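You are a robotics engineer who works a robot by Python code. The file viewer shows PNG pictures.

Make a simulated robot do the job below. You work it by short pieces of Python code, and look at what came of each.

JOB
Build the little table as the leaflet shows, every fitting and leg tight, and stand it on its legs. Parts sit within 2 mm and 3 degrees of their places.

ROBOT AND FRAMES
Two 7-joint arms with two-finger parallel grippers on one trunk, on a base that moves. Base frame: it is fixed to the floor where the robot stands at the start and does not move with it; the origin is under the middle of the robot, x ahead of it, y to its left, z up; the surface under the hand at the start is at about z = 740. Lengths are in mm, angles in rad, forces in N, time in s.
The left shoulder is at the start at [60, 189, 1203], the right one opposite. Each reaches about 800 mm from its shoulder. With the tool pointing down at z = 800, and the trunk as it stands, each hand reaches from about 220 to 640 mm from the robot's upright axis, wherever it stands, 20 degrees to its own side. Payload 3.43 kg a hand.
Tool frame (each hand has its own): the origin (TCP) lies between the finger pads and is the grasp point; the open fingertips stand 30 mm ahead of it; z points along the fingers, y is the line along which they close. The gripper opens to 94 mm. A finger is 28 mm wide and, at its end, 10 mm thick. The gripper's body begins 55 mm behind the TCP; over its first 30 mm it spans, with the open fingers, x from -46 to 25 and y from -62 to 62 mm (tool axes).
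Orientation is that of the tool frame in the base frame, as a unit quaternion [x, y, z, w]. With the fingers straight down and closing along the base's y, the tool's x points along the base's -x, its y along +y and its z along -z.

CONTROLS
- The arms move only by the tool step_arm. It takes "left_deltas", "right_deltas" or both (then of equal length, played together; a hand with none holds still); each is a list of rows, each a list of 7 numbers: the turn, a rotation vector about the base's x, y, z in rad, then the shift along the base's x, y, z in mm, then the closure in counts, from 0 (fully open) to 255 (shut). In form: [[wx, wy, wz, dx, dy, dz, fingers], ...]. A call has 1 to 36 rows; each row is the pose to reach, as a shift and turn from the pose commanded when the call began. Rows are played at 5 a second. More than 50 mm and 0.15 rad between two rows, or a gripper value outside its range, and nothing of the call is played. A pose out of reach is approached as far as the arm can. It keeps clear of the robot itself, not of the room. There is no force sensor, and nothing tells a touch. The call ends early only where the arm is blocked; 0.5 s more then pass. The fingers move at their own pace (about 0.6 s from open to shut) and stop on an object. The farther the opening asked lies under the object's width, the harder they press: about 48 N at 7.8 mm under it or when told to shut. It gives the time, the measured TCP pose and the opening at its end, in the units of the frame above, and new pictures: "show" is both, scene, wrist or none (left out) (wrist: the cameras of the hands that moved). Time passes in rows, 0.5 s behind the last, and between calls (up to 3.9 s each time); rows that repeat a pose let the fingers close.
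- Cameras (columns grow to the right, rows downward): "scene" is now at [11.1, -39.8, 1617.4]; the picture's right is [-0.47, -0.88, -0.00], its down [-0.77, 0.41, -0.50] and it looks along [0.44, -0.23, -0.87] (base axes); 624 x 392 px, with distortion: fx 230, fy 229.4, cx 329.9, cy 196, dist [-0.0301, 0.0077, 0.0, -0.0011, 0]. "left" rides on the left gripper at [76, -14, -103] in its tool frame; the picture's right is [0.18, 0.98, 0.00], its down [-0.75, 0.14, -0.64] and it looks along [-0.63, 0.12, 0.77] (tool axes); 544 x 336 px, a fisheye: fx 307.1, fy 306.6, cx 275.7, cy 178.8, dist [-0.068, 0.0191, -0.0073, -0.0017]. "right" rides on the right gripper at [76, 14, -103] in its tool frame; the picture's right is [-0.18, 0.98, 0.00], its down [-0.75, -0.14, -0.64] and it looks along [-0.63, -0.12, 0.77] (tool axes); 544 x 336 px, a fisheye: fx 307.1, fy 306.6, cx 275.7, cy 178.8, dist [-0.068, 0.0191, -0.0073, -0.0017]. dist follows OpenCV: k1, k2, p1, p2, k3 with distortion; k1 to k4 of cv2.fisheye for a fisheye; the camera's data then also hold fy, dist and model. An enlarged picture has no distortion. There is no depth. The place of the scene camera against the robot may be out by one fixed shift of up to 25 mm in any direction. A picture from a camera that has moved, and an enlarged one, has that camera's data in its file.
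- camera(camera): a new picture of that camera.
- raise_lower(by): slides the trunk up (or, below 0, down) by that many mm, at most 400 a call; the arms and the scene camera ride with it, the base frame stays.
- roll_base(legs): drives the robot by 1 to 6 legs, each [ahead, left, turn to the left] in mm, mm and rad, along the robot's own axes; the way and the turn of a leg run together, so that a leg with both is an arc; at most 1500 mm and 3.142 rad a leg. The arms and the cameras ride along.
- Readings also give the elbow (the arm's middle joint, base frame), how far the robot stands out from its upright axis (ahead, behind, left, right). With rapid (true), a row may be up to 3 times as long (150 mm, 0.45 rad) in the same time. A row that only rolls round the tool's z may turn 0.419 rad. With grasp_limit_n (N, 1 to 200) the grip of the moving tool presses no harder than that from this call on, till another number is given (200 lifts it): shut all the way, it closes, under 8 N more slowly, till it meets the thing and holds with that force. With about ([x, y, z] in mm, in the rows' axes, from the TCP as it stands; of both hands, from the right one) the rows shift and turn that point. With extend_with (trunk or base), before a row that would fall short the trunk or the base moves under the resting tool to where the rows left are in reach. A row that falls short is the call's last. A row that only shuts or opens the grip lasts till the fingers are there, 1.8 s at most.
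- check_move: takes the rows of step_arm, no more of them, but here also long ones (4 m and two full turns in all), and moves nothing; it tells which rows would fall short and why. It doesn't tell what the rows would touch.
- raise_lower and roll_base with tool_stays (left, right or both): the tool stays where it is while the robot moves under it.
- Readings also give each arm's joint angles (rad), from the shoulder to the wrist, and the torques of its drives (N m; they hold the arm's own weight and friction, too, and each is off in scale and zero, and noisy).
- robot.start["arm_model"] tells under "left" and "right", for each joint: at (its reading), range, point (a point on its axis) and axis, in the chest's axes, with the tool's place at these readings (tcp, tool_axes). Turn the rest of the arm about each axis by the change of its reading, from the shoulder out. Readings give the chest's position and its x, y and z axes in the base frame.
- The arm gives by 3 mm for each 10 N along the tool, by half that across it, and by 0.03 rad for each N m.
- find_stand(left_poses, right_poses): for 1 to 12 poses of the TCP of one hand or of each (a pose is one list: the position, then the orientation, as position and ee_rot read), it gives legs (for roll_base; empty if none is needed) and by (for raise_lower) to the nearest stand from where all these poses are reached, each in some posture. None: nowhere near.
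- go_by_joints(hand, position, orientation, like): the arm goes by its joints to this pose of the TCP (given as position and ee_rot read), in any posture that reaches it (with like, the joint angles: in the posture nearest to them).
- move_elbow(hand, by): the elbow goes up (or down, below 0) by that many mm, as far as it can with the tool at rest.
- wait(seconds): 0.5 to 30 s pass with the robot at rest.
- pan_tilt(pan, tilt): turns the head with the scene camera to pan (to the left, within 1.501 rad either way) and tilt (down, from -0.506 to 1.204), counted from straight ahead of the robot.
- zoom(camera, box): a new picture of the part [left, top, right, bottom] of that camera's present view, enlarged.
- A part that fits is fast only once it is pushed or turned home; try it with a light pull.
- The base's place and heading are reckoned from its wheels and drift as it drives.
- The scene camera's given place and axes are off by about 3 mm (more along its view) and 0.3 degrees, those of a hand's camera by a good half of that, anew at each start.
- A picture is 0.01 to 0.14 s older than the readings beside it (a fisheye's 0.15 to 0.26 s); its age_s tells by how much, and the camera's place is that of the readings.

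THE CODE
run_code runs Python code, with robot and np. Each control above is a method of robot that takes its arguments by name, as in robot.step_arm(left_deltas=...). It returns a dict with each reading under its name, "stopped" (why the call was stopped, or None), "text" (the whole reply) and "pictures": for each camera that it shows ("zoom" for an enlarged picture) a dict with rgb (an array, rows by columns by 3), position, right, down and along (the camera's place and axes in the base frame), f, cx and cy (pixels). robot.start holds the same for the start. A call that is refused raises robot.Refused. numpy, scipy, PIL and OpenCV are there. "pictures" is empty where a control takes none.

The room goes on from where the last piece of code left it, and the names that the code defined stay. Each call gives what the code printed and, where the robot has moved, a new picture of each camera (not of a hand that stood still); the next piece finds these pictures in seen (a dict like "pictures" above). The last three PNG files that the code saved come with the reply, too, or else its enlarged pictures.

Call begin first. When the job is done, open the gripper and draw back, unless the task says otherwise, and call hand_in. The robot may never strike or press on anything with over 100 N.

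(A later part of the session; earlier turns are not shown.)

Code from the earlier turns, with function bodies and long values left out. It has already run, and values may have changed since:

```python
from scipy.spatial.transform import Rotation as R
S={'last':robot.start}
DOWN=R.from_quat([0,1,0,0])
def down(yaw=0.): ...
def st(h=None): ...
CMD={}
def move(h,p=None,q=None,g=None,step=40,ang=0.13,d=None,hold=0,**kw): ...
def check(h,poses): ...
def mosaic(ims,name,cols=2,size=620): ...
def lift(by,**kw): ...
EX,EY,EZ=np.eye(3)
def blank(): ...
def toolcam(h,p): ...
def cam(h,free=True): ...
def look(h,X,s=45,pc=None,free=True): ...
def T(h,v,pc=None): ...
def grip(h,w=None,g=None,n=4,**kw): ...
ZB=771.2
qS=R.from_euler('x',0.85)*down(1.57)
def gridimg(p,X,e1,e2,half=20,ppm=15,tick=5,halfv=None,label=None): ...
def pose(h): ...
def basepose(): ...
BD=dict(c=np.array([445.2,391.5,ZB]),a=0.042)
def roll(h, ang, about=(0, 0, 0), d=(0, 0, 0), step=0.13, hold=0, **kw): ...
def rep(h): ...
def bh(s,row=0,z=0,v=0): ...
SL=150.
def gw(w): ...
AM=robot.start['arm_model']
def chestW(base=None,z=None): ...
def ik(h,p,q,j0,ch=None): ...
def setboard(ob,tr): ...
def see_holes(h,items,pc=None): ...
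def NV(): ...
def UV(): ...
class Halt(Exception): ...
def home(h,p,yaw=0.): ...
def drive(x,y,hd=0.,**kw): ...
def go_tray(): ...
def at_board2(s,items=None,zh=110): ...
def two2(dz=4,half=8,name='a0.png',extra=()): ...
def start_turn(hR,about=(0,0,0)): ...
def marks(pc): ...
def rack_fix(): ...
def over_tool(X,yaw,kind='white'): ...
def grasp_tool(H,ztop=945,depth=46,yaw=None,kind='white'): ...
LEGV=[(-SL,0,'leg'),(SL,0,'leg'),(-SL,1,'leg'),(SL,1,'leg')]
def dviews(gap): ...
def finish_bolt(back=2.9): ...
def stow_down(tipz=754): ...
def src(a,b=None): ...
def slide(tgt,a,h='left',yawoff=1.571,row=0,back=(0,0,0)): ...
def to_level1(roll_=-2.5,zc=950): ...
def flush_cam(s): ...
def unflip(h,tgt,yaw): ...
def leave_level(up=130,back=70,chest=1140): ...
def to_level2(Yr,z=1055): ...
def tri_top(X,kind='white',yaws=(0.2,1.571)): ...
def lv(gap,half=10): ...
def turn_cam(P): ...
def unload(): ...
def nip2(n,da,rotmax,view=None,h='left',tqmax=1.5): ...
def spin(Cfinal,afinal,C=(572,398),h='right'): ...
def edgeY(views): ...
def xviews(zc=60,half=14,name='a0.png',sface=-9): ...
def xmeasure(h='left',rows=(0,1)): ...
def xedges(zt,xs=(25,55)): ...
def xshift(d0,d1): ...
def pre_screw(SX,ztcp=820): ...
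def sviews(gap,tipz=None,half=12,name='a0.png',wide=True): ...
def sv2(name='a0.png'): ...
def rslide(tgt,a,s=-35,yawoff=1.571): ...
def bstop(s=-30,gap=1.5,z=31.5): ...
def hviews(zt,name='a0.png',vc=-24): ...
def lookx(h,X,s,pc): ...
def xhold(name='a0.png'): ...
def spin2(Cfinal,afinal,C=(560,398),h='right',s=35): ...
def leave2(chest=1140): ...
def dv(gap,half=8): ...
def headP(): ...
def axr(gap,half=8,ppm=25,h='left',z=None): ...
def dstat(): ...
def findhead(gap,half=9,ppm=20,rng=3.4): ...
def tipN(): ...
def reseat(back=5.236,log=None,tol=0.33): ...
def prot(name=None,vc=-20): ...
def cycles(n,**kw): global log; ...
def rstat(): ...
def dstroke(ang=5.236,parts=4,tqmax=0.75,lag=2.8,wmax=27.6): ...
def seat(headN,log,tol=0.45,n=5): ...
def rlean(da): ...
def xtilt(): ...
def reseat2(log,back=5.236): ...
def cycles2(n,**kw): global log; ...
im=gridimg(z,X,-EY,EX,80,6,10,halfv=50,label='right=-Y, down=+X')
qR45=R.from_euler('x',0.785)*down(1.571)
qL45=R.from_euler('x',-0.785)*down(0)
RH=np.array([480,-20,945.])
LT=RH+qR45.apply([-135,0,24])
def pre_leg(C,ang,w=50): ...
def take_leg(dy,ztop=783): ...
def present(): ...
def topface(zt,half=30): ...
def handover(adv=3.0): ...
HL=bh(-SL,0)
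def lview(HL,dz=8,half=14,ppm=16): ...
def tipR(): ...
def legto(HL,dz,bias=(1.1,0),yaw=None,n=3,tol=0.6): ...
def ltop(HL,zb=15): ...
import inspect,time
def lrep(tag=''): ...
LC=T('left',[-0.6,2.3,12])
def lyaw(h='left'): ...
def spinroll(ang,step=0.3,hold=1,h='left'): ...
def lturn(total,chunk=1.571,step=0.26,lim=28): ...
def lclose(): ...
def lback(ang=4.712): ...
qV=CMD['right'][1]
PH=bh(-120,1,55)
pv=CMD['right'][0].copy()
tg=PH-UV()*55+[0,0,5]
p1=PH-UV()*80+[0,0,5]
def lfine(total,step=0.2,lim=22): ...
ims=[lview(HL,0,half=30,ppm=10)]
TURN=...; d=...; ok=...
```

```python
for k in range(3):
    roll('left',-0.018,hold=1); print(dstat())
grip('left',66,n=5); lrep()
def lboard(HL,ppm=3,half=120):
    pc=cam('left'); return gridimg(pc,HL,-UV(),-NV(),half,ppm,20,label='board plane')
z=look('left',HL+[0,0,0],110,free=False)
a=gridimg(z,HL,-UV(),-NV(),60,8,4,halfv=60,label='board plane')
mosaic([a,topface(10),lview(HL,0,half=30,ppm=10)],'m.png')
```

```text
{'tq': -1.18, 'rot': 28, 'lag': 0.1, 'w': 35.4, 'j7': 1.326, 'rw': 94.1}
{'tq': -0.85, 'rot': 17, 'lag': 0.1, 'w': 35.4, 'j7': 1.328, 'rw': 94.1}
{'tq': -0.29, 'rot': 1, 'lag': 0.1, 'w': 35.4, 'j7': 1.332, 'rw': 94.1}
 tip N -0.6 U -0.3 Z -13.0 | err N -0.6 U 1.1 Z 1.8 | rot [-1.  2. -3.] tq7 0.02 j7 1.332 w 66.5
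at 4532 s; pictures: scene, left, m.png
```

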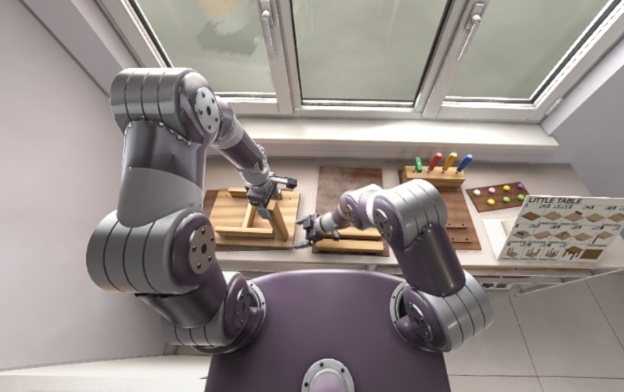

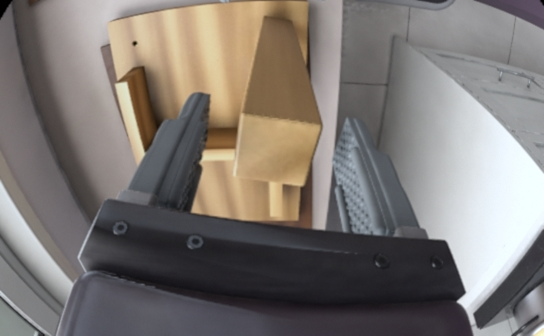

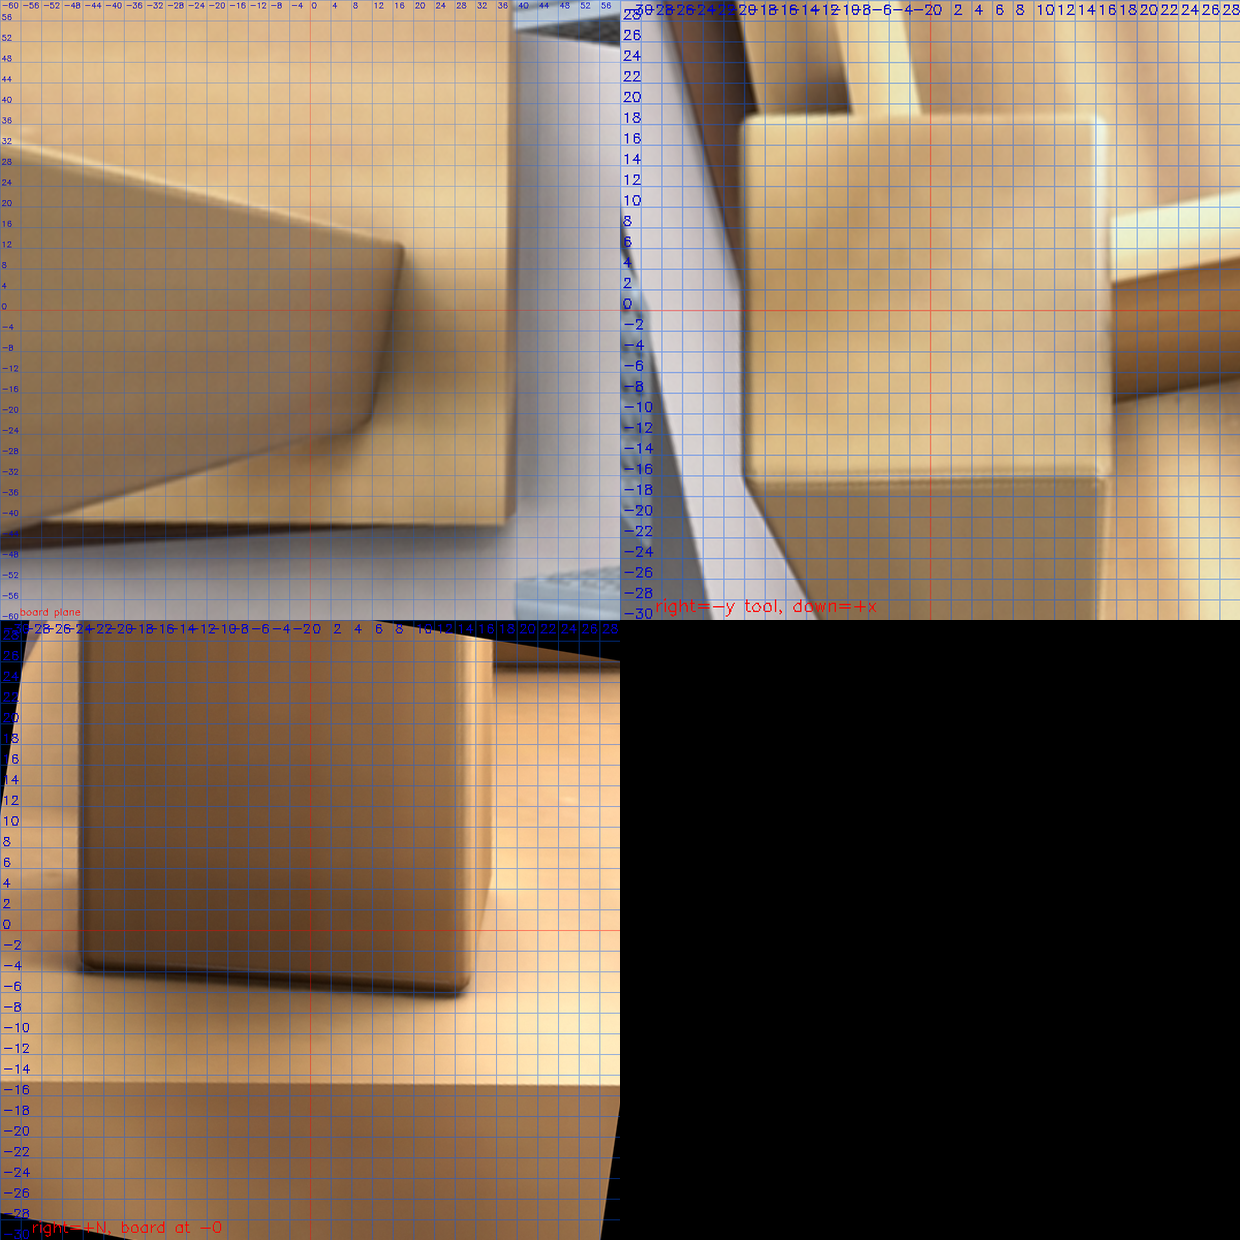

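```python
def myaw(h='left'):
    v=pose(h)[1].apply(EX); return np.arctan2(-v[1],-v[0])
def sq(a): return (a+np.pi/4)%(np.pi/2)-np.pi/4
AB=BD['a']-0.012
def curve(n,step,lim=1.6):
    out=[]
    for k in range(n):
        roll('left',step,hold=0); s=dstat(); out.append((round(-sq(myaw()-AB),3),s['tq'],s['rot']))
        if abs(s['tq'])>lim: break
    return out
lclose(); print(round(-sq(myaw()-AB),3),dstat())
c1=curve(18,-0.02); print(c1)
c2=curve(14,0.02,lim=0.9); print(c2); blank()
```

```text
0.186 {'tq': -0.23, 'rot': 6, 'lag': 0.8, 'w': 35.7, 'j7': 1.326, 'rw': 94.1}
[(np.float64(0.18), 0.39, -8), (np.float64(0.177), 0.67, -25), (np.float64(0.173), 1.43, -42), (np.float64(0.148), 1.39, -37), (np.float64(0.131), 1.16, -40), (np.float64(0.098), 1.0, -26), (np.float64(0.055), 0.29, -3), (np.float64(0.039), 0.26, -7), (np.float64(0.014), 0.21, -2), (np.float64(-0.008), 0.1, 0), (np.float64(-0.027), 0.08, -1), (np.float64(-0.05), 0.06, 2), (np.float64(-0.067), 0.02, -2), (np.float64(-0.087), -0.12, -1), (np.float64(-0.111), 0.01, 3), (np.float64(-0.13), -0.03, 2), (np.float64(-0.151), 0.03, 3), (np.float64(-0.168), 0.02, 0)]
[(np.float64(-0.154), -0.02, 5), (np.float64(-0.135), 0.08, 7), (np.float64(-0.11), 0.05, 2), (np.float64(-0.094), 0.07, 6), (np.float64(-0.075), 0.1, 7), (np.float64(-0.053), -0.1, 5), (np.float64(-0.036), 0.12, 8), (np.float64(-0.017), 0.06, 9), (np.float64(0.001), -0.18, 11), (np.float64(0.024), -0.2, 8), (np.float64(0.044), -0.21, 8), (np.float64(0.06), -0.18, 12), (np.float64(0.078), -0.37, 14), (np.float64(0.096), -0.51, 16)]
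at 4548 s; pictures: scene, left, n.png
```

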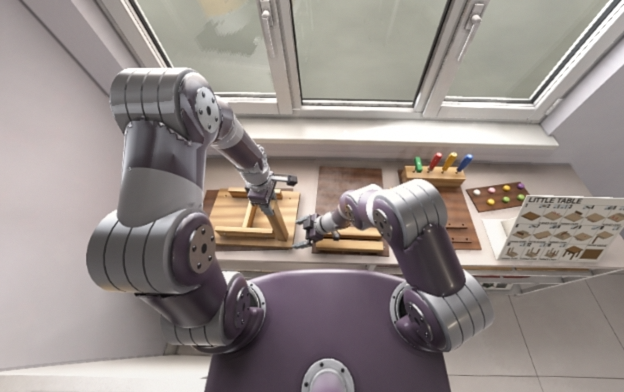

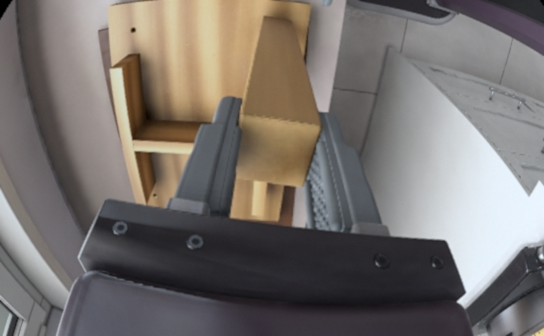

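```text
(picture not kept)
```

```python
roll('left',-0.012,hold=1); grip('left',66,n=4)
print(S['last']['chest position'],S['last']['robot x, y, heading'],S['last']['trunk travel left (down, up)'],S['last']['stands out'],S['last']['right_joint angles'])
```

```text
[18.6, 10.1, 1264.2] [18.7, 9.4, -0.499] [-836.0, 154.0] [444.0, 263.0, 256.0, 275.0] [-0.429, 1.091, 1.204, 0.565, 1.777, 0.749, -2.763]
at 4550 s; pictures: scene, left
```

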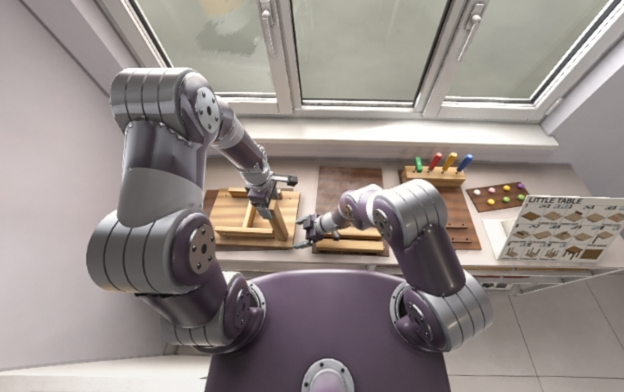

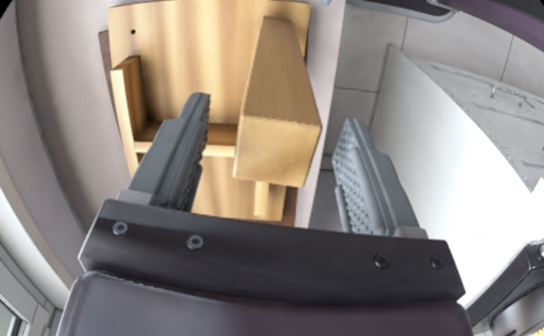

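```python
print(AM['left']['range']); ch0=chestW(); print(ch0)
H2=bh(-SL,1)
jl=np.array(S['last']['left_joint angles']); jr=np.array(S['last']['right_joint angles'])
PS={'L1':('left',HL+[0,0,278],down(0),jl),'L2':('left',H2+[0,0,278],down(0),jl),'L2hi':('left',H2+[0,0,330],down(0),jl),'LT':('left',LT,qL45,jl),
'V1':('right',HL-UV()*75+[0,0,50],qV,jr),'V2':('right',H2-UV()*75+[0,0,50],qV,jr),'Hf':('right',bh(-120,1,55),qV,jr),'Hn':('right',bh(-120,0,55),qV,jr)}
for dy in (0,80):
  for cz in (1100,1160):
    ch=(ch0[0]+np.array([0,dy,cz-ch0[0][2]]),)+tuple(ch0[1:])
    print('dy',dy,'cz',cz)
    for k,(h,p,q,j0) in PS.items():
        j,e=ik(h,np.array(p,float),q,j0,ch); print('  ',k,j.round(2),round(e,1))
```

```text
[[-2.25147, 2.25147], [-0.31416, 2.70526], [-0.45379, 1.65806], [0.03491, 2.56563], [-2.86234, 2.86234], [-2.00713, 0.95993], [-3.00197, 3.00197]]
(array([  83.69,   -7.53, 1264.2 ]), Rotation.from_matrix(array([[ 1., -0.,  0.],
                            [ 0.,  1.,  0.],
                            [-0., -0.,  1.]])))
dy 0 cz 1100
   L1 [-0.03 -0.01  0.38  1.87 -0.    0.9   0.02] 0.0
   L2 [-0.03  0.75 -0.21  1.51 -0.    0.96  0.03] 30.3
   L2hi [-0.03  0.64 -0.22  1.54 -0.    0.96  0.03] 47.9
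   LT [ 0.14  0.52 -0.21  2.27  0.99  0.96 -0.89] 8.3
   V1 [-0.42  0.39  1.28  1.12  1.7   0.74 -2.66] 0.0
   V2 [-0.26  1.11  0.63  0.55  1.12  0.92 -2.02] 0.0
   Hf [-0.44  1.41  0.28  0.43  1.05  0.87 -1.74] 0.0
   Hn [-0.66  0.56  1.14  0.93  1.74  0.62 -2.44] 0.0
dy 0 cz 1160
   L1 [-0.03  0.06  0.46  1.91 -0.    0.7   0.02] 0.0
   L2 [-0.03  0.88 -0.21  1.46 -0.    0.96  0.03] 12.3
   L2hi [-0.03  0.76 -0.21  1.51 -0.    0.96  0.03] 27.8
   LT [ 0.15  0.27  0.59  1.8   1.02  0.96 -0.97] 0.0
   V1 [-0.42  0.6   1.33  0.9   1.75  0.75 -2.73] 0.0
   V2 [-0.26  1.36  0.5   0.46  1.14  0.91 -2.06] 0.0
   Hf [-0.44  1.83 -0.1   0.35  1.02  0.9  -1.69] 0.2
   Hn [-0.66  0.77  1.15  0.75  1.81  0.63 -2.52] 0.0
dy 80 cz 1100
   L1 [-0.27  0.03  0.37  1.83 -0.    0.92  0.27] 0.0
   L2 [-0.19  0.77 -0.21  1.48 -0.    0.96  0.18] 32.9
   L2hi [-0.19  0.66 -0.22  1.51 -0.    0.96  0.18] 50.1
   LT [-0.08  0.02  0.73  1.68  1.03  0.96 -0.66] 0.0
   V1 [-0.19  0.34  1.29  1.23  1.55  0.82 -2.76] 0.0
   V2 [-0.1   1.11  0.43  0.89  1.14  0.96 -2.24] 0.1
   Hf [-0.3   1.16  0.56  0.52  1.11  0.91 -1.96] 0.0
   Hn [-0.48  0.42  1.24  1.08  1.71  0.72 -2.6 ] 0.0
dy 80 cz 1160
   L1 [-0.27  0.1   0.46  1.86 -0.    0.72  0.27] 0.0
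   L2 [-0.19  0.9  -0.21  1.43 -0.    0.96  0.18] 15.2
   L2hi [-0.19  0.78 -0.21  1.48 -0.    0.96  0.18] 30.4
   LT [-0.08 -0.05  1.12  1.42  1.07  0.93 -0.72] 0.0
   V1 [-0.19  0.54  1.36  1.    1.6   0.82 -2.83] 0.0
   V2 [-0.1   1.29  0.47  0.68  1.14  0.96 -2.24] 0.0
   Hf [-0.3   1.42  0.42  0.44  1.13  0.9  -1.98] 0.0
   Hn [-0.48  0.62  1.29  0.87  1.76  0.72 -2.67] 0.0
at 4550 s; pictures: none, as the robot has not moved
```

```python
move('left',d=[0,0,50],step=20); move('right',d=-UV()*30+[0,0,25])
drive(100,50,tool_stays='both'); print(basepose()); st('left'); st('right')
lift(-130,tool_stays='both'); st('left'); st('right')
print(check('right',[(p1,qV),(tg,qV),(PH,qV)]))
```

```text
[93.49 49.56  0.  ]
left p [ 461.8  176.5 1099.8] x [-0.147, -0.989, -0.001] z [-0.002, 0.001, -1.0] grip 66.6 j [-0.202, 0.129, 0.555, 1.939, 0.0, 0.52, 1.621]
right p [459.3  69.7 844.6] x [-0.029, -0.663, -0.748] z [0.022, 0.747, -0.664] grip 94.1 j [-0.182, 0.853, 1.401, 0.714, 1.634, 0.82, -2.904]
NOTE: ['right hand out of reach, approached as far as the arm can: row 1']
left p [ 461.9  177.1 1099.8] x [-0.147, -0.989, -0.001] z [-0.002, 0.001, -1.0] grip 66.6 j [-0.201, -0.098, 0.597, 1.824, 0.0, 0.82, 1.62]
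right p [459.5  68.1 844.6] x [-0.03, -0.664, -0.747] z [0.025, 0.747, -0.665] grip 94.1 j [-0.182, 0.452, 1.496, 0.956, 1.574, 0.817, -2.815]
every row is in reach
at 4558 s; pictures: scene, right, left
```

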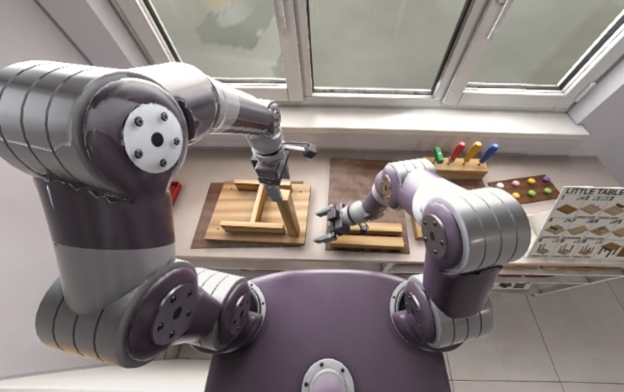

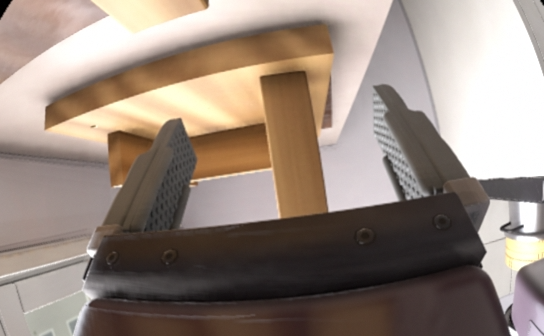

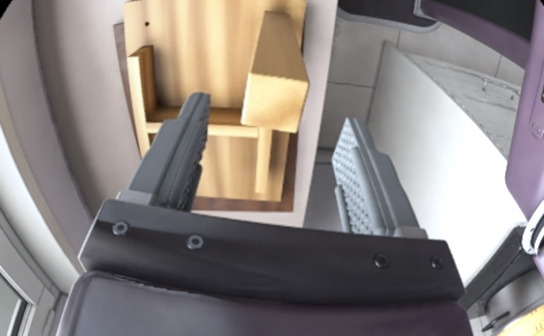

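```python
print(LEGV)
move('left',q=down(BD['a']),hold=4)
pc=cam('left'); 
a=gridimg(pc,bh(0,0.5),-UV(),-NV(),220,2.5,20,halfv=160,label='board plane about centre')
ob,tr=see_holes('left',[(-SL,1,'leg'),(SL,1,'leg'),(SL,0,'leg')],pc); print([(o-t).round(1) for o,t in zip(ob,tr)])
LT0=np.r_[LC[:2],ZB+270]
b=gridimg(look('left',LT0,120,free=False),LT0,-UV(),-NV(),34,9,2,label='leg top')
mosaic([a,b],'m.png',size=760)
```

```text
[(-150.0, 0, 'leg'), (150.0, 0, 'leg'), (-150.0, 1, 'leg'), (150.0, 1, 'leg')]
[array([-0.7, -0.3,  0. ]), array([ 1.4, -1.3,  0. ]), array([ 1.4, -2.4,  0. ])]
at 4561 s; pictures: scene, left, m.png
```

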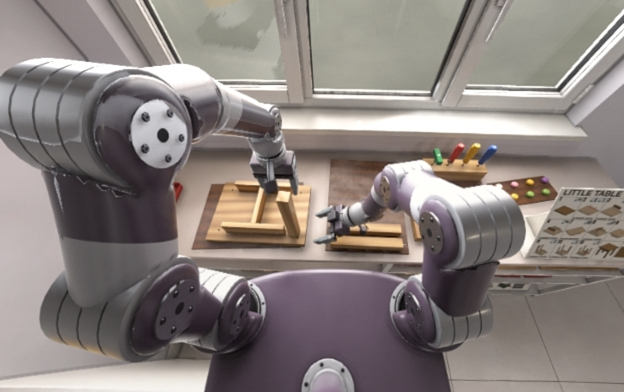

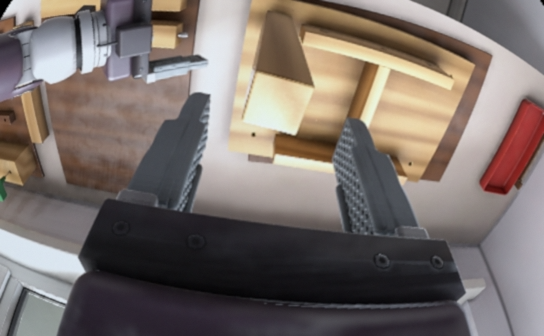

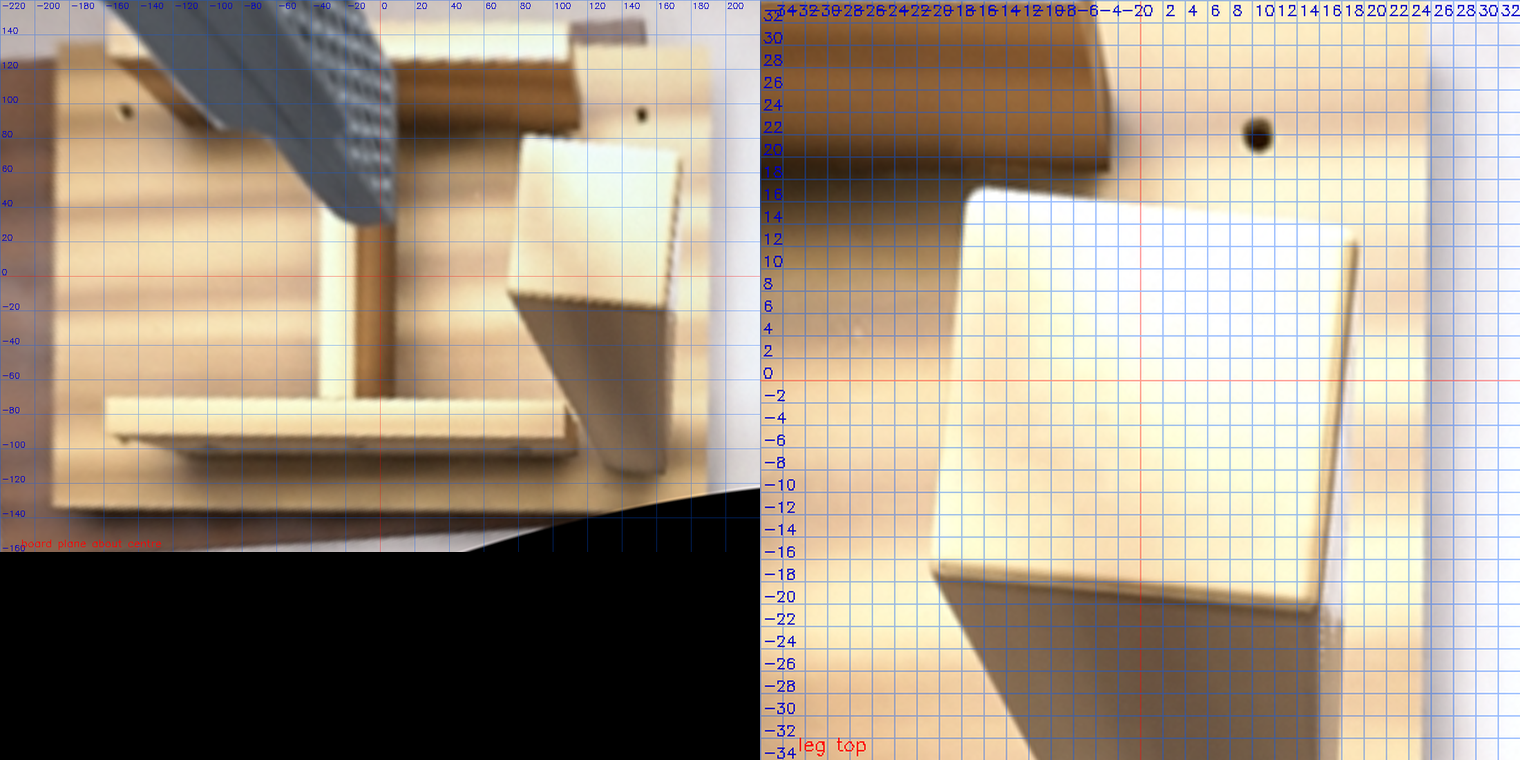

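```python
setboard(ob,tr); AB=BD['a']; HL=bh(-SL,0)
LC=LT0-NV()*1.6-UV()*0.4
qV=R.from_euler('z',BD['a'])*qS
PH=bh(-120,1,55)
move('right',PH-UV()*90+[0,0,10],qV); move('right',PH-UV()*50+[0,0,5],qV,hold=4); st('right')
X=bh(-115,1,30); z=look('right',X,90,free=False)
mosaic([gridimg(z,X,NV(),-EZ,45,7,3,label='rail end: right=+N')],'m.png')
```

```text
board [470.6 325.5 771.2] -0.043 res 1.42
right p [651.8 149.2 832.1] x [-0.03, -0.663, -0.748] z [0.031, 0.748, -0.664] grip 94.1 j [-0.267, 1.36, 0.586, 0.414, 1.169, 0.885, -2.096]
at 4564 s; pictures: scene, right, m.png
```

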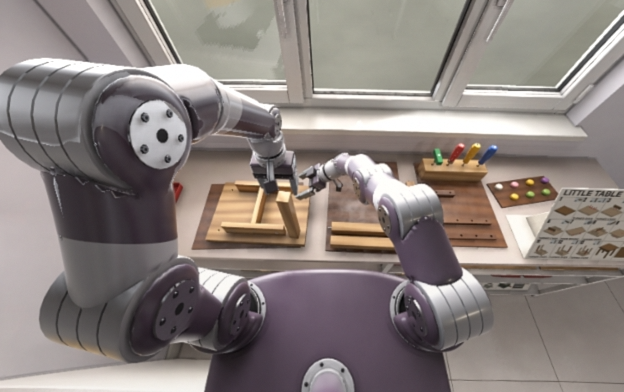

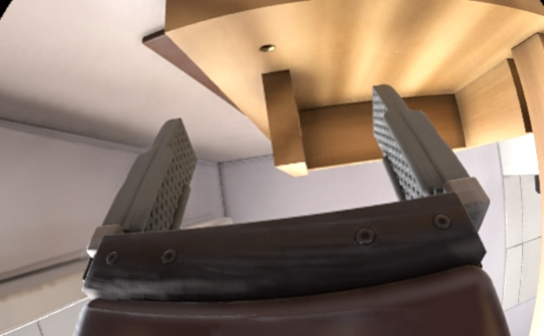

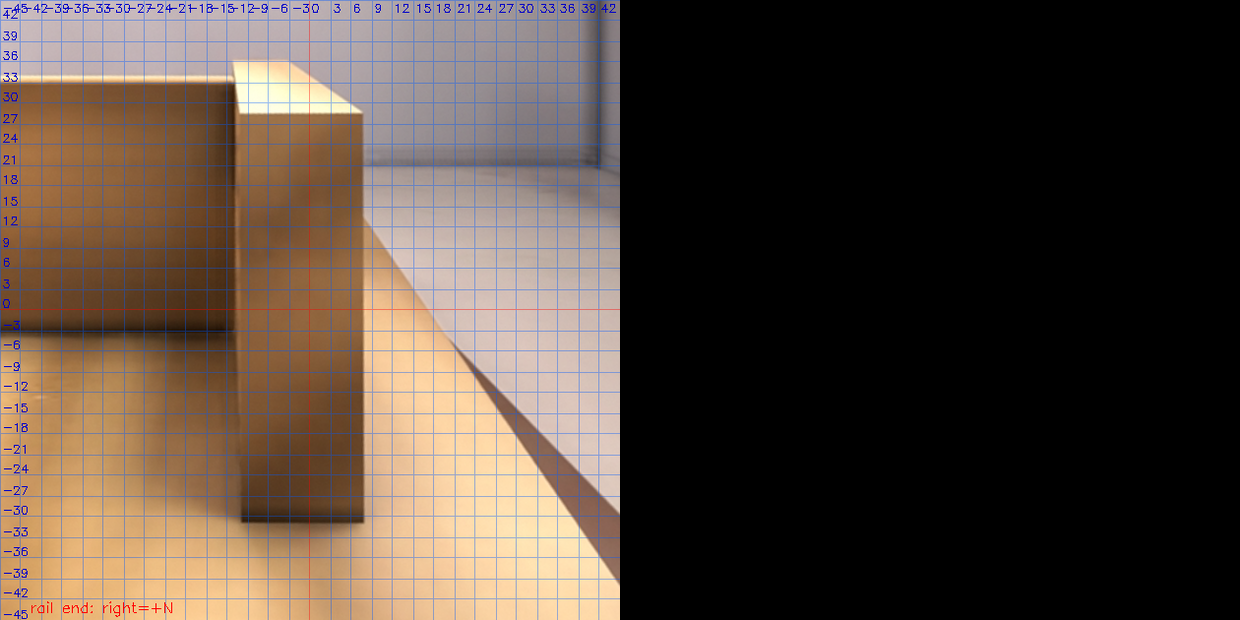

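```python
move('right',PH-NV()*1.2,qV,g=gw(44),step=15,hold=2); e=PH-NV()*1.2-pose('right')[0]; print(e.round(1)); move('right',d=NV()*(e@NV())*0.8,hold=1)
w=grip('right',g=255,n=6); rep('right'); print(S['last']['right_joint angles'])
move('left',LC+[-0.5,-1,45],down(AB-0.09),hold=2); move('left',LC+[-0.5,-1,6],step=15,hold=4); lrep()
mosaic([topface(10)],'m.png')
```

```text
[ 0.1 -1.2  0. ]
p [654.2 198.2 828.3] err [0.  0.7 2.1] rot(tool) [-2. -4. -5.] j7 -1.977 tq7 -0.06 w 17.7
[-0.354, 1.518, 0.421, 0.344, 1.157, 0.857, -1.977]
 tip N -3.8 U -0.4 Z -12.8 | err N 0.1 U -0.1 Z 1.7 | rot [-0. -0.  1.] tq7 -0.06 j7 0.068 w 66.6
at 4570 s; pictures: scene, right, left, m.png
```

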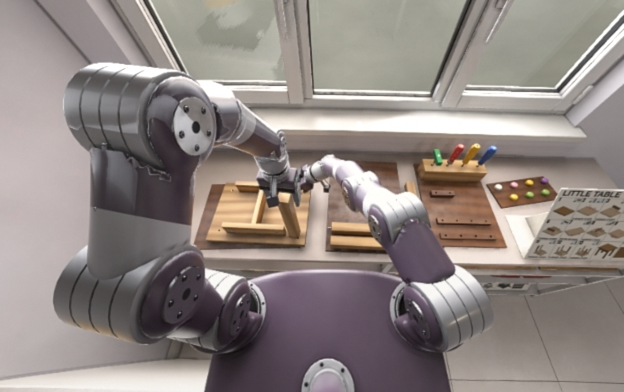

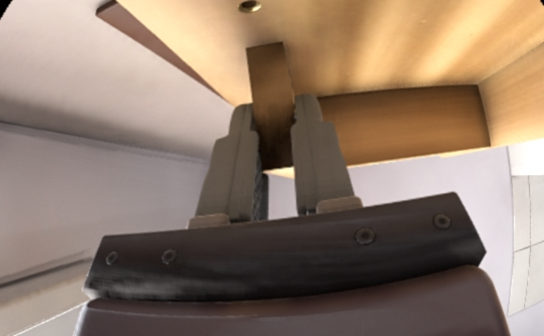

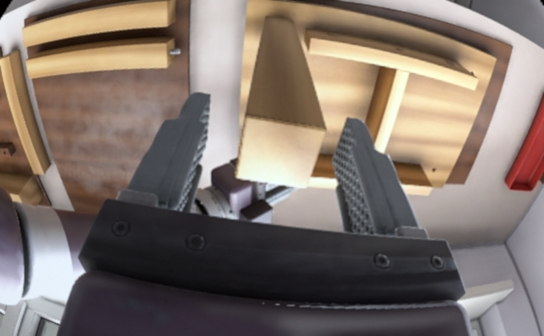

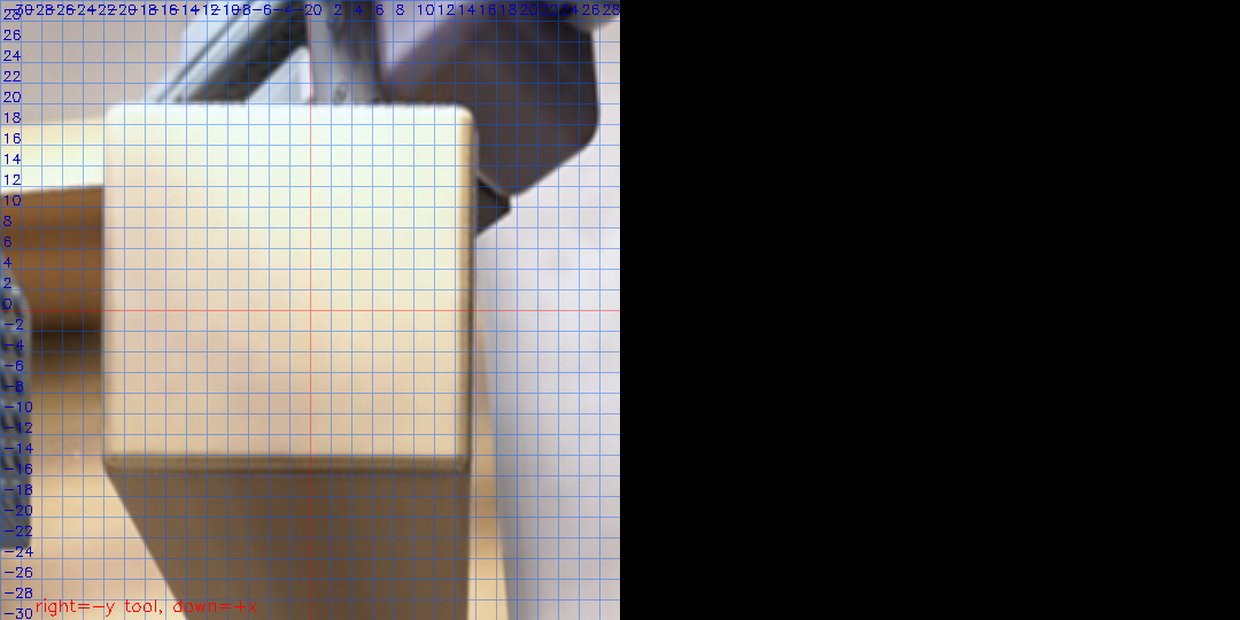

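```python
move('left',d=CMD['left'][1].apply([-0.8,1.9,-1.5]),hold=2)
lclose()
def ryaw():
    v=pose('right')[1].apply(EY); return np.arctan2(-v[1],-v[0])
r0=pose('right')[0].copy()
def curve(n,step,lim=1.6):
    out=[]
    for k in range(n):
        roll('left',step,hold=0); s=dstat(); out.append((round(float(-sq(myaw()-AB)),3),s['tq'],s['rot'],s['w'],round(float((pose('right')[0]-r0)@UV()),1)))
        if abs(s['tq'])>lim: break
    return out
c=curve(22,0.02,lim=2.3)
for x in c: print(x)
lrep()
z=look('left',HL,110,free=False)
mosaic([gridimg(z,HL,-UV(),-NV(),60,8,4,halfv=60,label='board plane'),topface(10)],'m.png')
roll('left',-dstat()['rot']/1000+0.005,step=0.03,hold=1); print(dstat(),-sq(myaw()-AB))
```

```text
(0.099, -0.49, 11, 35.6, 0.0)
(0.108, -0.7, 22, 35.6, 0.0)
(0.127, -0.9, 23, 35.6, 0.0)
(0.139, -1.04, 31, 35.6, 0.0)
(0.156, -1.21, 34, 35.6, -0.4)
(0.172, -1.4, 38, 35.6, -0.4)
(0.186, -1.52, 44, 35.6, -0.5)
(0.204, -1.71, 46, 35.6, -0.5)
(0.223, -1.85, 47, 35.6, -0.5)
(0.236, -2.13, 54, 35.6, -0.5)
(0.251, -2.2, 59, 35.6, -0.5)
(0.264, -2.4, 66, 35.5, -0.4)
 tip N -5.0 U 1.2 Z -11.7 | err N -0.6 U -0.4 Z 1.3 | rot [  2.   4. -66.] tq7 -2.4 j7 -0.12 w 35.5
{'tq': -0.28, 'rot': 5, 'lag': 0.7, 'w': 35.2, 'j7': -0.117, 'rw': 17.8} 0.26414066523371016
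at 4578 s; pictures: scene, left, m.png
```

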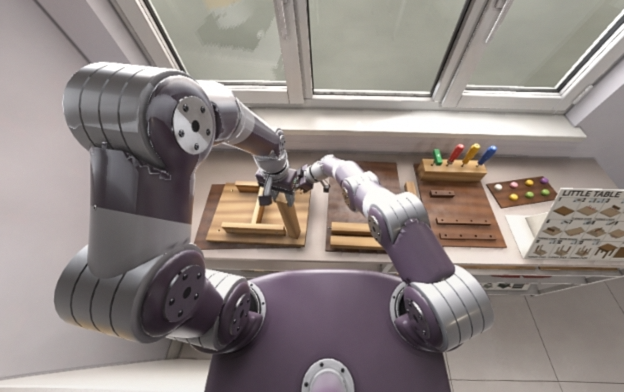

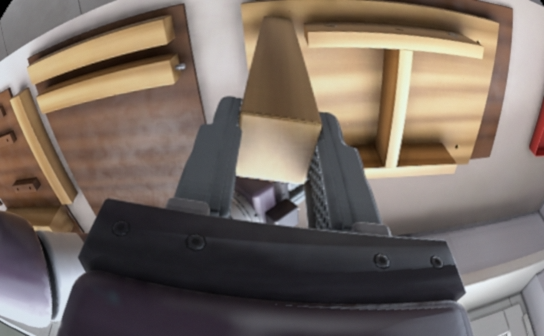

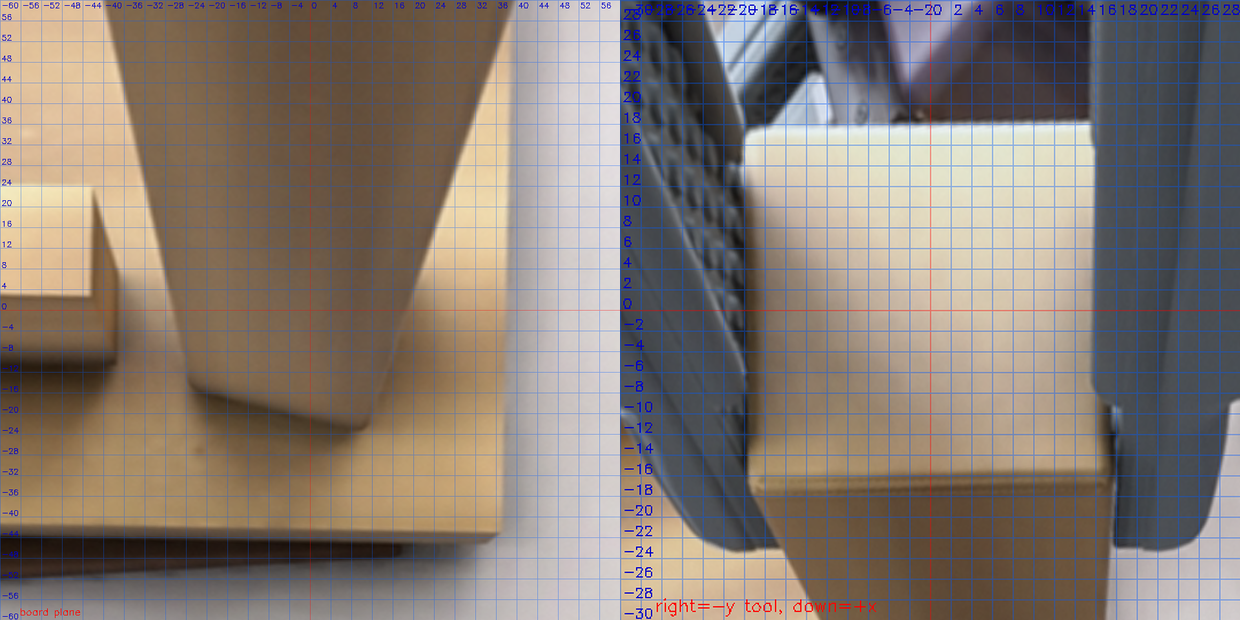

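```python
grip('left',66,n=4); move('left',d=[0,0,55],step=20)
grip('right',50,n=4); move('right',d=-UV()*90+[0,0,15],step=25)
move('right',[560,20,900],qV)
print(RH,LT,qR45.apply(EZ),qR45.apply(EX),qL45.apply(EZ),qL45.apply(EX))
lift(105); st('left'); st('right')
print(check('right',[([520,-60,980],down(1.571)),([500,-80,960],down(0)),([486,-97,860],down(-1.618))]))
```

```text
[480. -20. 945.] [ 479.97   92.46 1023.44] [ 0.    0.71 -0.71] [ 0.   -0.71 -0.71] [ 0.   -0.71 -0.71] [-1.  0.  0.]
left p [ 462.6  179.  1209.5] x [-0.95, 0.313, 0.008] z [-0.008, 0.001, -1.0] grip 65.5 j [-0.195, -0.072, 0.588, 1.841, 0.0, 0.789, -0.126]
right p [ 560.1   21.3 1003.9] x [-0.029, -0.658, -0.752] z [0.034, 0.751, -0.659] grip 49.7 j [-0.01, 0.609, 1.197, 0.848, 1.229, 0.922, -2.519]
right hand would fall short: row 3 (row 3: joint 3, 6, 7 at its end (1 is at the shoulder); short by 45.0 mm and 2.094 rad; another posture of the arm reaches the last pose; with extend_with the robot looks for a place from which the rows are in reach)
at 4586 s; pictures: scene, right, left
```

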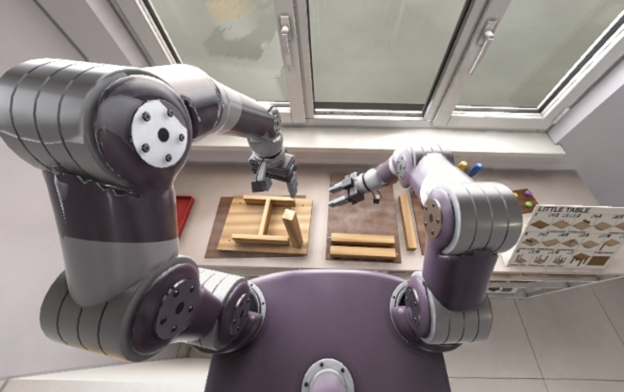

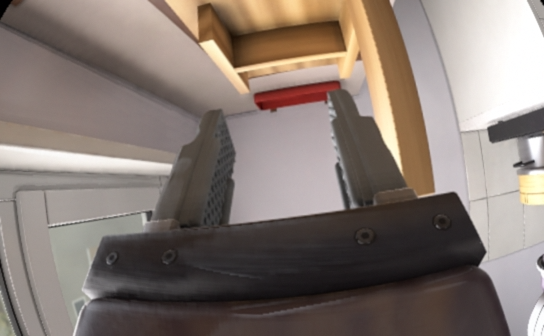

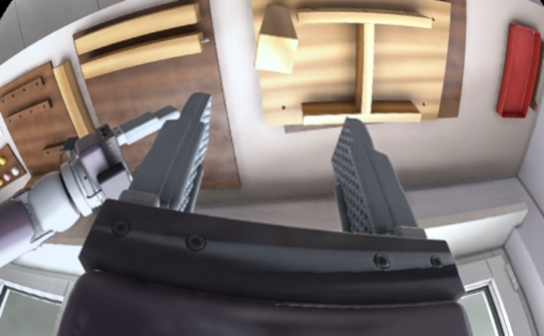

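```python
print(check('right',[([520,-60,980],down(1.571)),([500,-80,960],down(3.1)),([486,-97,860],down(-1.618))]))
move('left',[480,250,1150],down(0))
move('right',[520,-60,980],down(1.571)); st('right'); move('right',[500,-80,960],down(3.1)); st('right'); move('right',[490,-90,930],down(-1.618)); st('right')
im=pre_leg([485.9,-97.5,783],-1.618); st('right'); mosaic([im],'m.png')
```

```text
right hand would fall short: row 3 (row 3: joint 7 at its end (1 is at the shoulder); short by 98.0 mm and 1.588 rad; another posture of the arm reaches the last pose; with extend_with the robot looks for a place from which the rows are in reach)
right p [520.  -61.6 980.6] x [-0.0, -1.0, -0.004] z [-0.002, 0.004, -1.0] grip 49.7 j [-0.208, 0.539, 0.915, 1.33, 0.009, 0.358, -1.367]
right p [500.7 -81.1 961.6] x [0.999, -0.034, 0.001] z [0.0, -0.002, -1.0] grip 49.7 j [-0.168, 0.545, 0.955, 1.381, -0.01, 0.26, -2.925]
NOTE: ['right hand out of reach, approached as far as the arm can: row 3 (row 3: joint 7 at its end (1 is at the shoulder); short by 2.0 mm and 0.105 rad)']
Traceback (most recent call last):
  File "code454", line 3, in <module>
    move('right',[520,-60,980],down(1.571)); st('right'); move('right',[500,-80,960],down(3.1)); st('right'); move('right',[490,-90,930],down(-1.618)); st('right')
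                                                                                                              ~~~~^^^^^^^^^^^^^^^^^^^^^^^^^^^^^^^^^^^^
  File "code9", line 33, in move
    return play(h,path,g,**kw)
  File "code201", line 6, in play
    if not soft: raise Halt('move did not finish: %s'%(r.get('extra') or r['stopped']))
                 ^^^^^^^^^^^^^^^^^^^^^^^^^^^^^^^^^^^^^^^^^^^^^^^^^^^^^^^^^^^^^^^^^^^^^^
Halt: move did not finish: ['right hand out of reach, approached as far as the arm can: row 3 (row 3: joint 7 at its end (1 is at the shoulder); short by 2.0 mm and 0.105 rad)']
at 4594 s; pictures: scene, right, left
```

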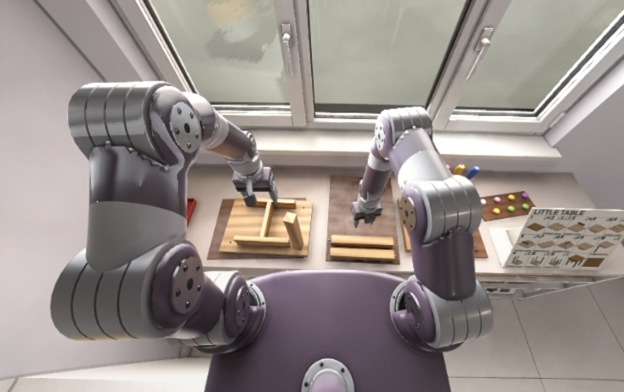

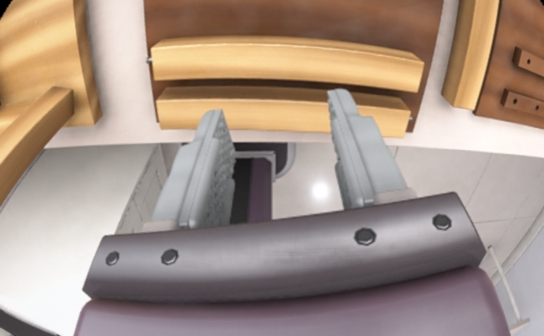

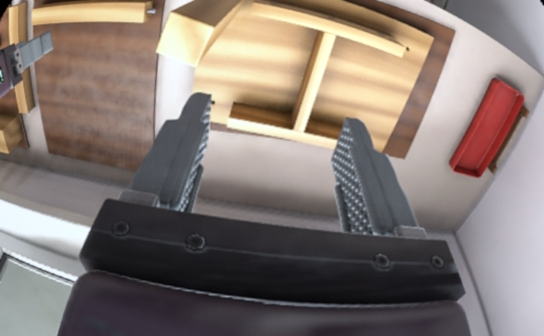

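```python
move('right',[500,-80,960],down(1.571)); move('right',[500,-80,960],down(0)); st('right')
print(check('right',[([495,-85,950],down(-0.8)),([490,-90,930],down(-1.618)),([486,-97,860],down(-1.618))]))
move('right',[490,-90,930],down(-1.618)); st('right')
im=pre_leg([485.9,-97.5,783],-1.618); st('right'); mosaic([im],'m.png')
```

```text
right p [501.1 -80.4 959.4] x [-1.0, 0.003, 0.007] z [-0.007, 0.002, -1.0] grip 49.7 j [-0.166, 0.82, 0.56, 1.63, 0.009, 0.134, 0.164]
every row is in reach
right p [491.7 -90.5 929.2] x [0.056, 0.998, -0.001] z [-0.003, -0.001, -1.0] grip 49.7 j [-0.143, 0.892, 0.592, 1.595, 0.019, 0.063, 1.754]
right p [486.7 -97.4 858.1] x [0.053, 0.999, -0.001] z [-0.003, -0.001, -1.0] grip 49.7 j [-0.12, 1.122, 0.602, 1.407, 0.038, 0.012, 1.71]
at 4604 s; pictures: scene, right, m.png
```

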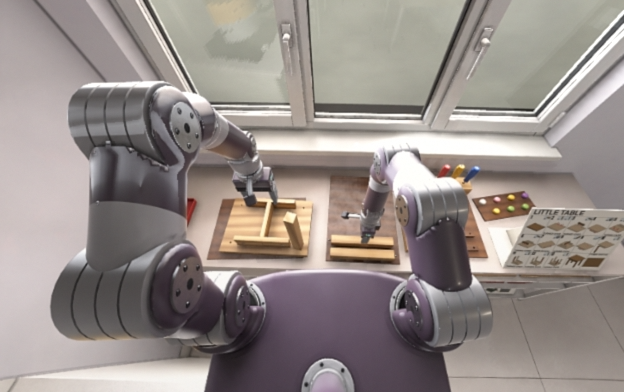

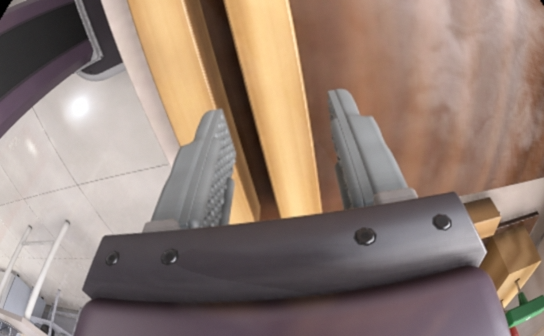

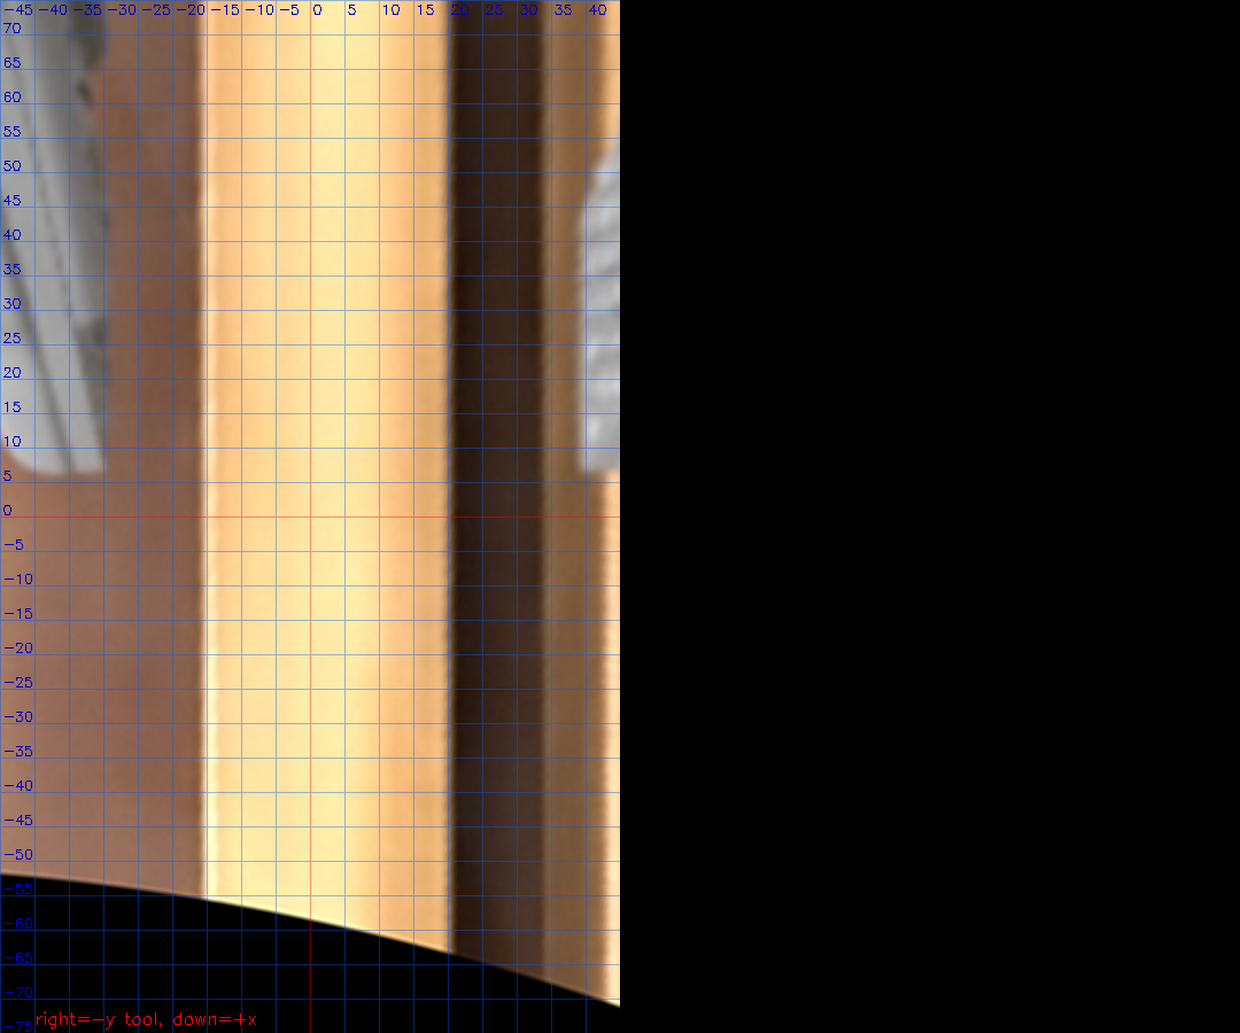

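```python
grip('right',44,n=3)
take_leg(2.5)
def present():
    yaw=(CMD['right'][1]*DOWN.inv()).as_rotvec()[2]
    if yaw<0: move('right',[500,-100,960],down(0))
    move('right',[500,-100,960],down(1.571)); move('right',RH,qR45,hold=2); st('right')
    move('left',[480,250,1130],down(0),g=gw(56)); move('left',LT-qL45.apply([0,0,60]),qL45,hold=4); st('left')
    z=toolcam('left',look('left',T('left',[0,0,60]),90)); return gridimg(z,[0,0,60],-EY,EX,36,7,4,label='right=-y tool, down=+x')
print(LT-qL45.apply([0,0,60]), 'leg 10 top at',LC)
print(check('left',[([480,250,1130],down(0)),(LT-qL45.apply([0,0,60]),qL45),(LT,qL45)]))
```

```text
[ 0.3 -0.5 -0.7  0.2]
p [483.5 -96.8 788.6] err [ 0.1  0.6 -0.4] rot(tool) [ 7. -1.  6.] j7 1.698 tq7 -0.17 w 39.5
Traceback (most recent call last):
  File "code456", line 2, in <module>
    take_leg(2.5)
    ~~~~~~~~^^^^^
  File "code423", line 6, in take_leg
    if not 34<w<37.5: raise Halt('grip')
                      ^^^^^^^^^^^^^^^^^^
Halt: grip
at 4610 s; pictures: scene, right
```

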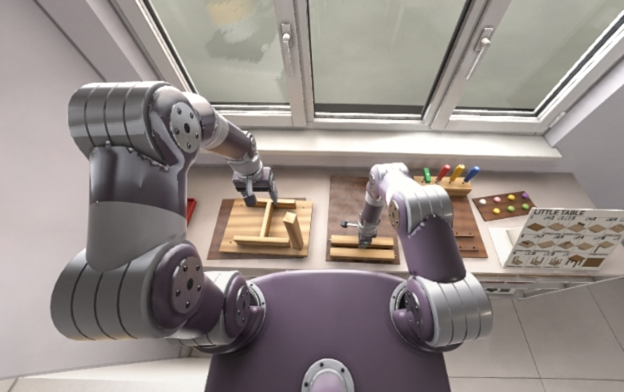

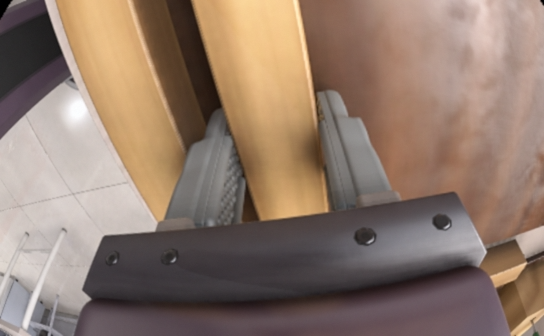

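```python
grip('right',45,n=3); move('right',d=[0,0,4],hold=1)
w=grip('right',g=255,n=6); rep('right')
if not 34<w<37.5: raise Halt('grip')
move('right',d=[0,0,20],step=8); move('right',d=[0,0,960-CMD['right'][0][2]])
def present():
    yaw=(CMD['right'][1]*DOWN.inv()).as_rotvec()[2]
    if yaw<0: move('right',[500,-100,960],down(0))
    move('right',[500,-100,960],down(1.571)); move('right',RH,qR45,hold=2); st('right')
    move('left',[480,250,1130],down(0),g=gw(56)); move('left',LT-qL45.apply([0,0,60]),qL45,hold=4); st('left')
    z=toolcam('left',look('left',T('left',[0,0,60]),90)); return gridimg(z,[0,0,60],-EY,EX,36,7,4,label='right=-y tool, down=+x')
print(LT-qL45.apply([0,0,60]), 'leg 10 top at',LC)
print(check('left',[([480,250,1130],down(0)),(LT-qL45.apply([0,0,60]),qL45),(LT,qL45)]))
```

```text
p [483.  -97.4 792.3] err [-0.4  0.  -0.7] rot(tool) [-0. -0.  6.] j7 1.7 tq7 0.03 w 35.4
[ 479.97  134.87 1065.89] leg 10 top at [ 462.08  177.99 1041.2 ]
every row is in reach
at 4616 s; pictures: scene, right
```

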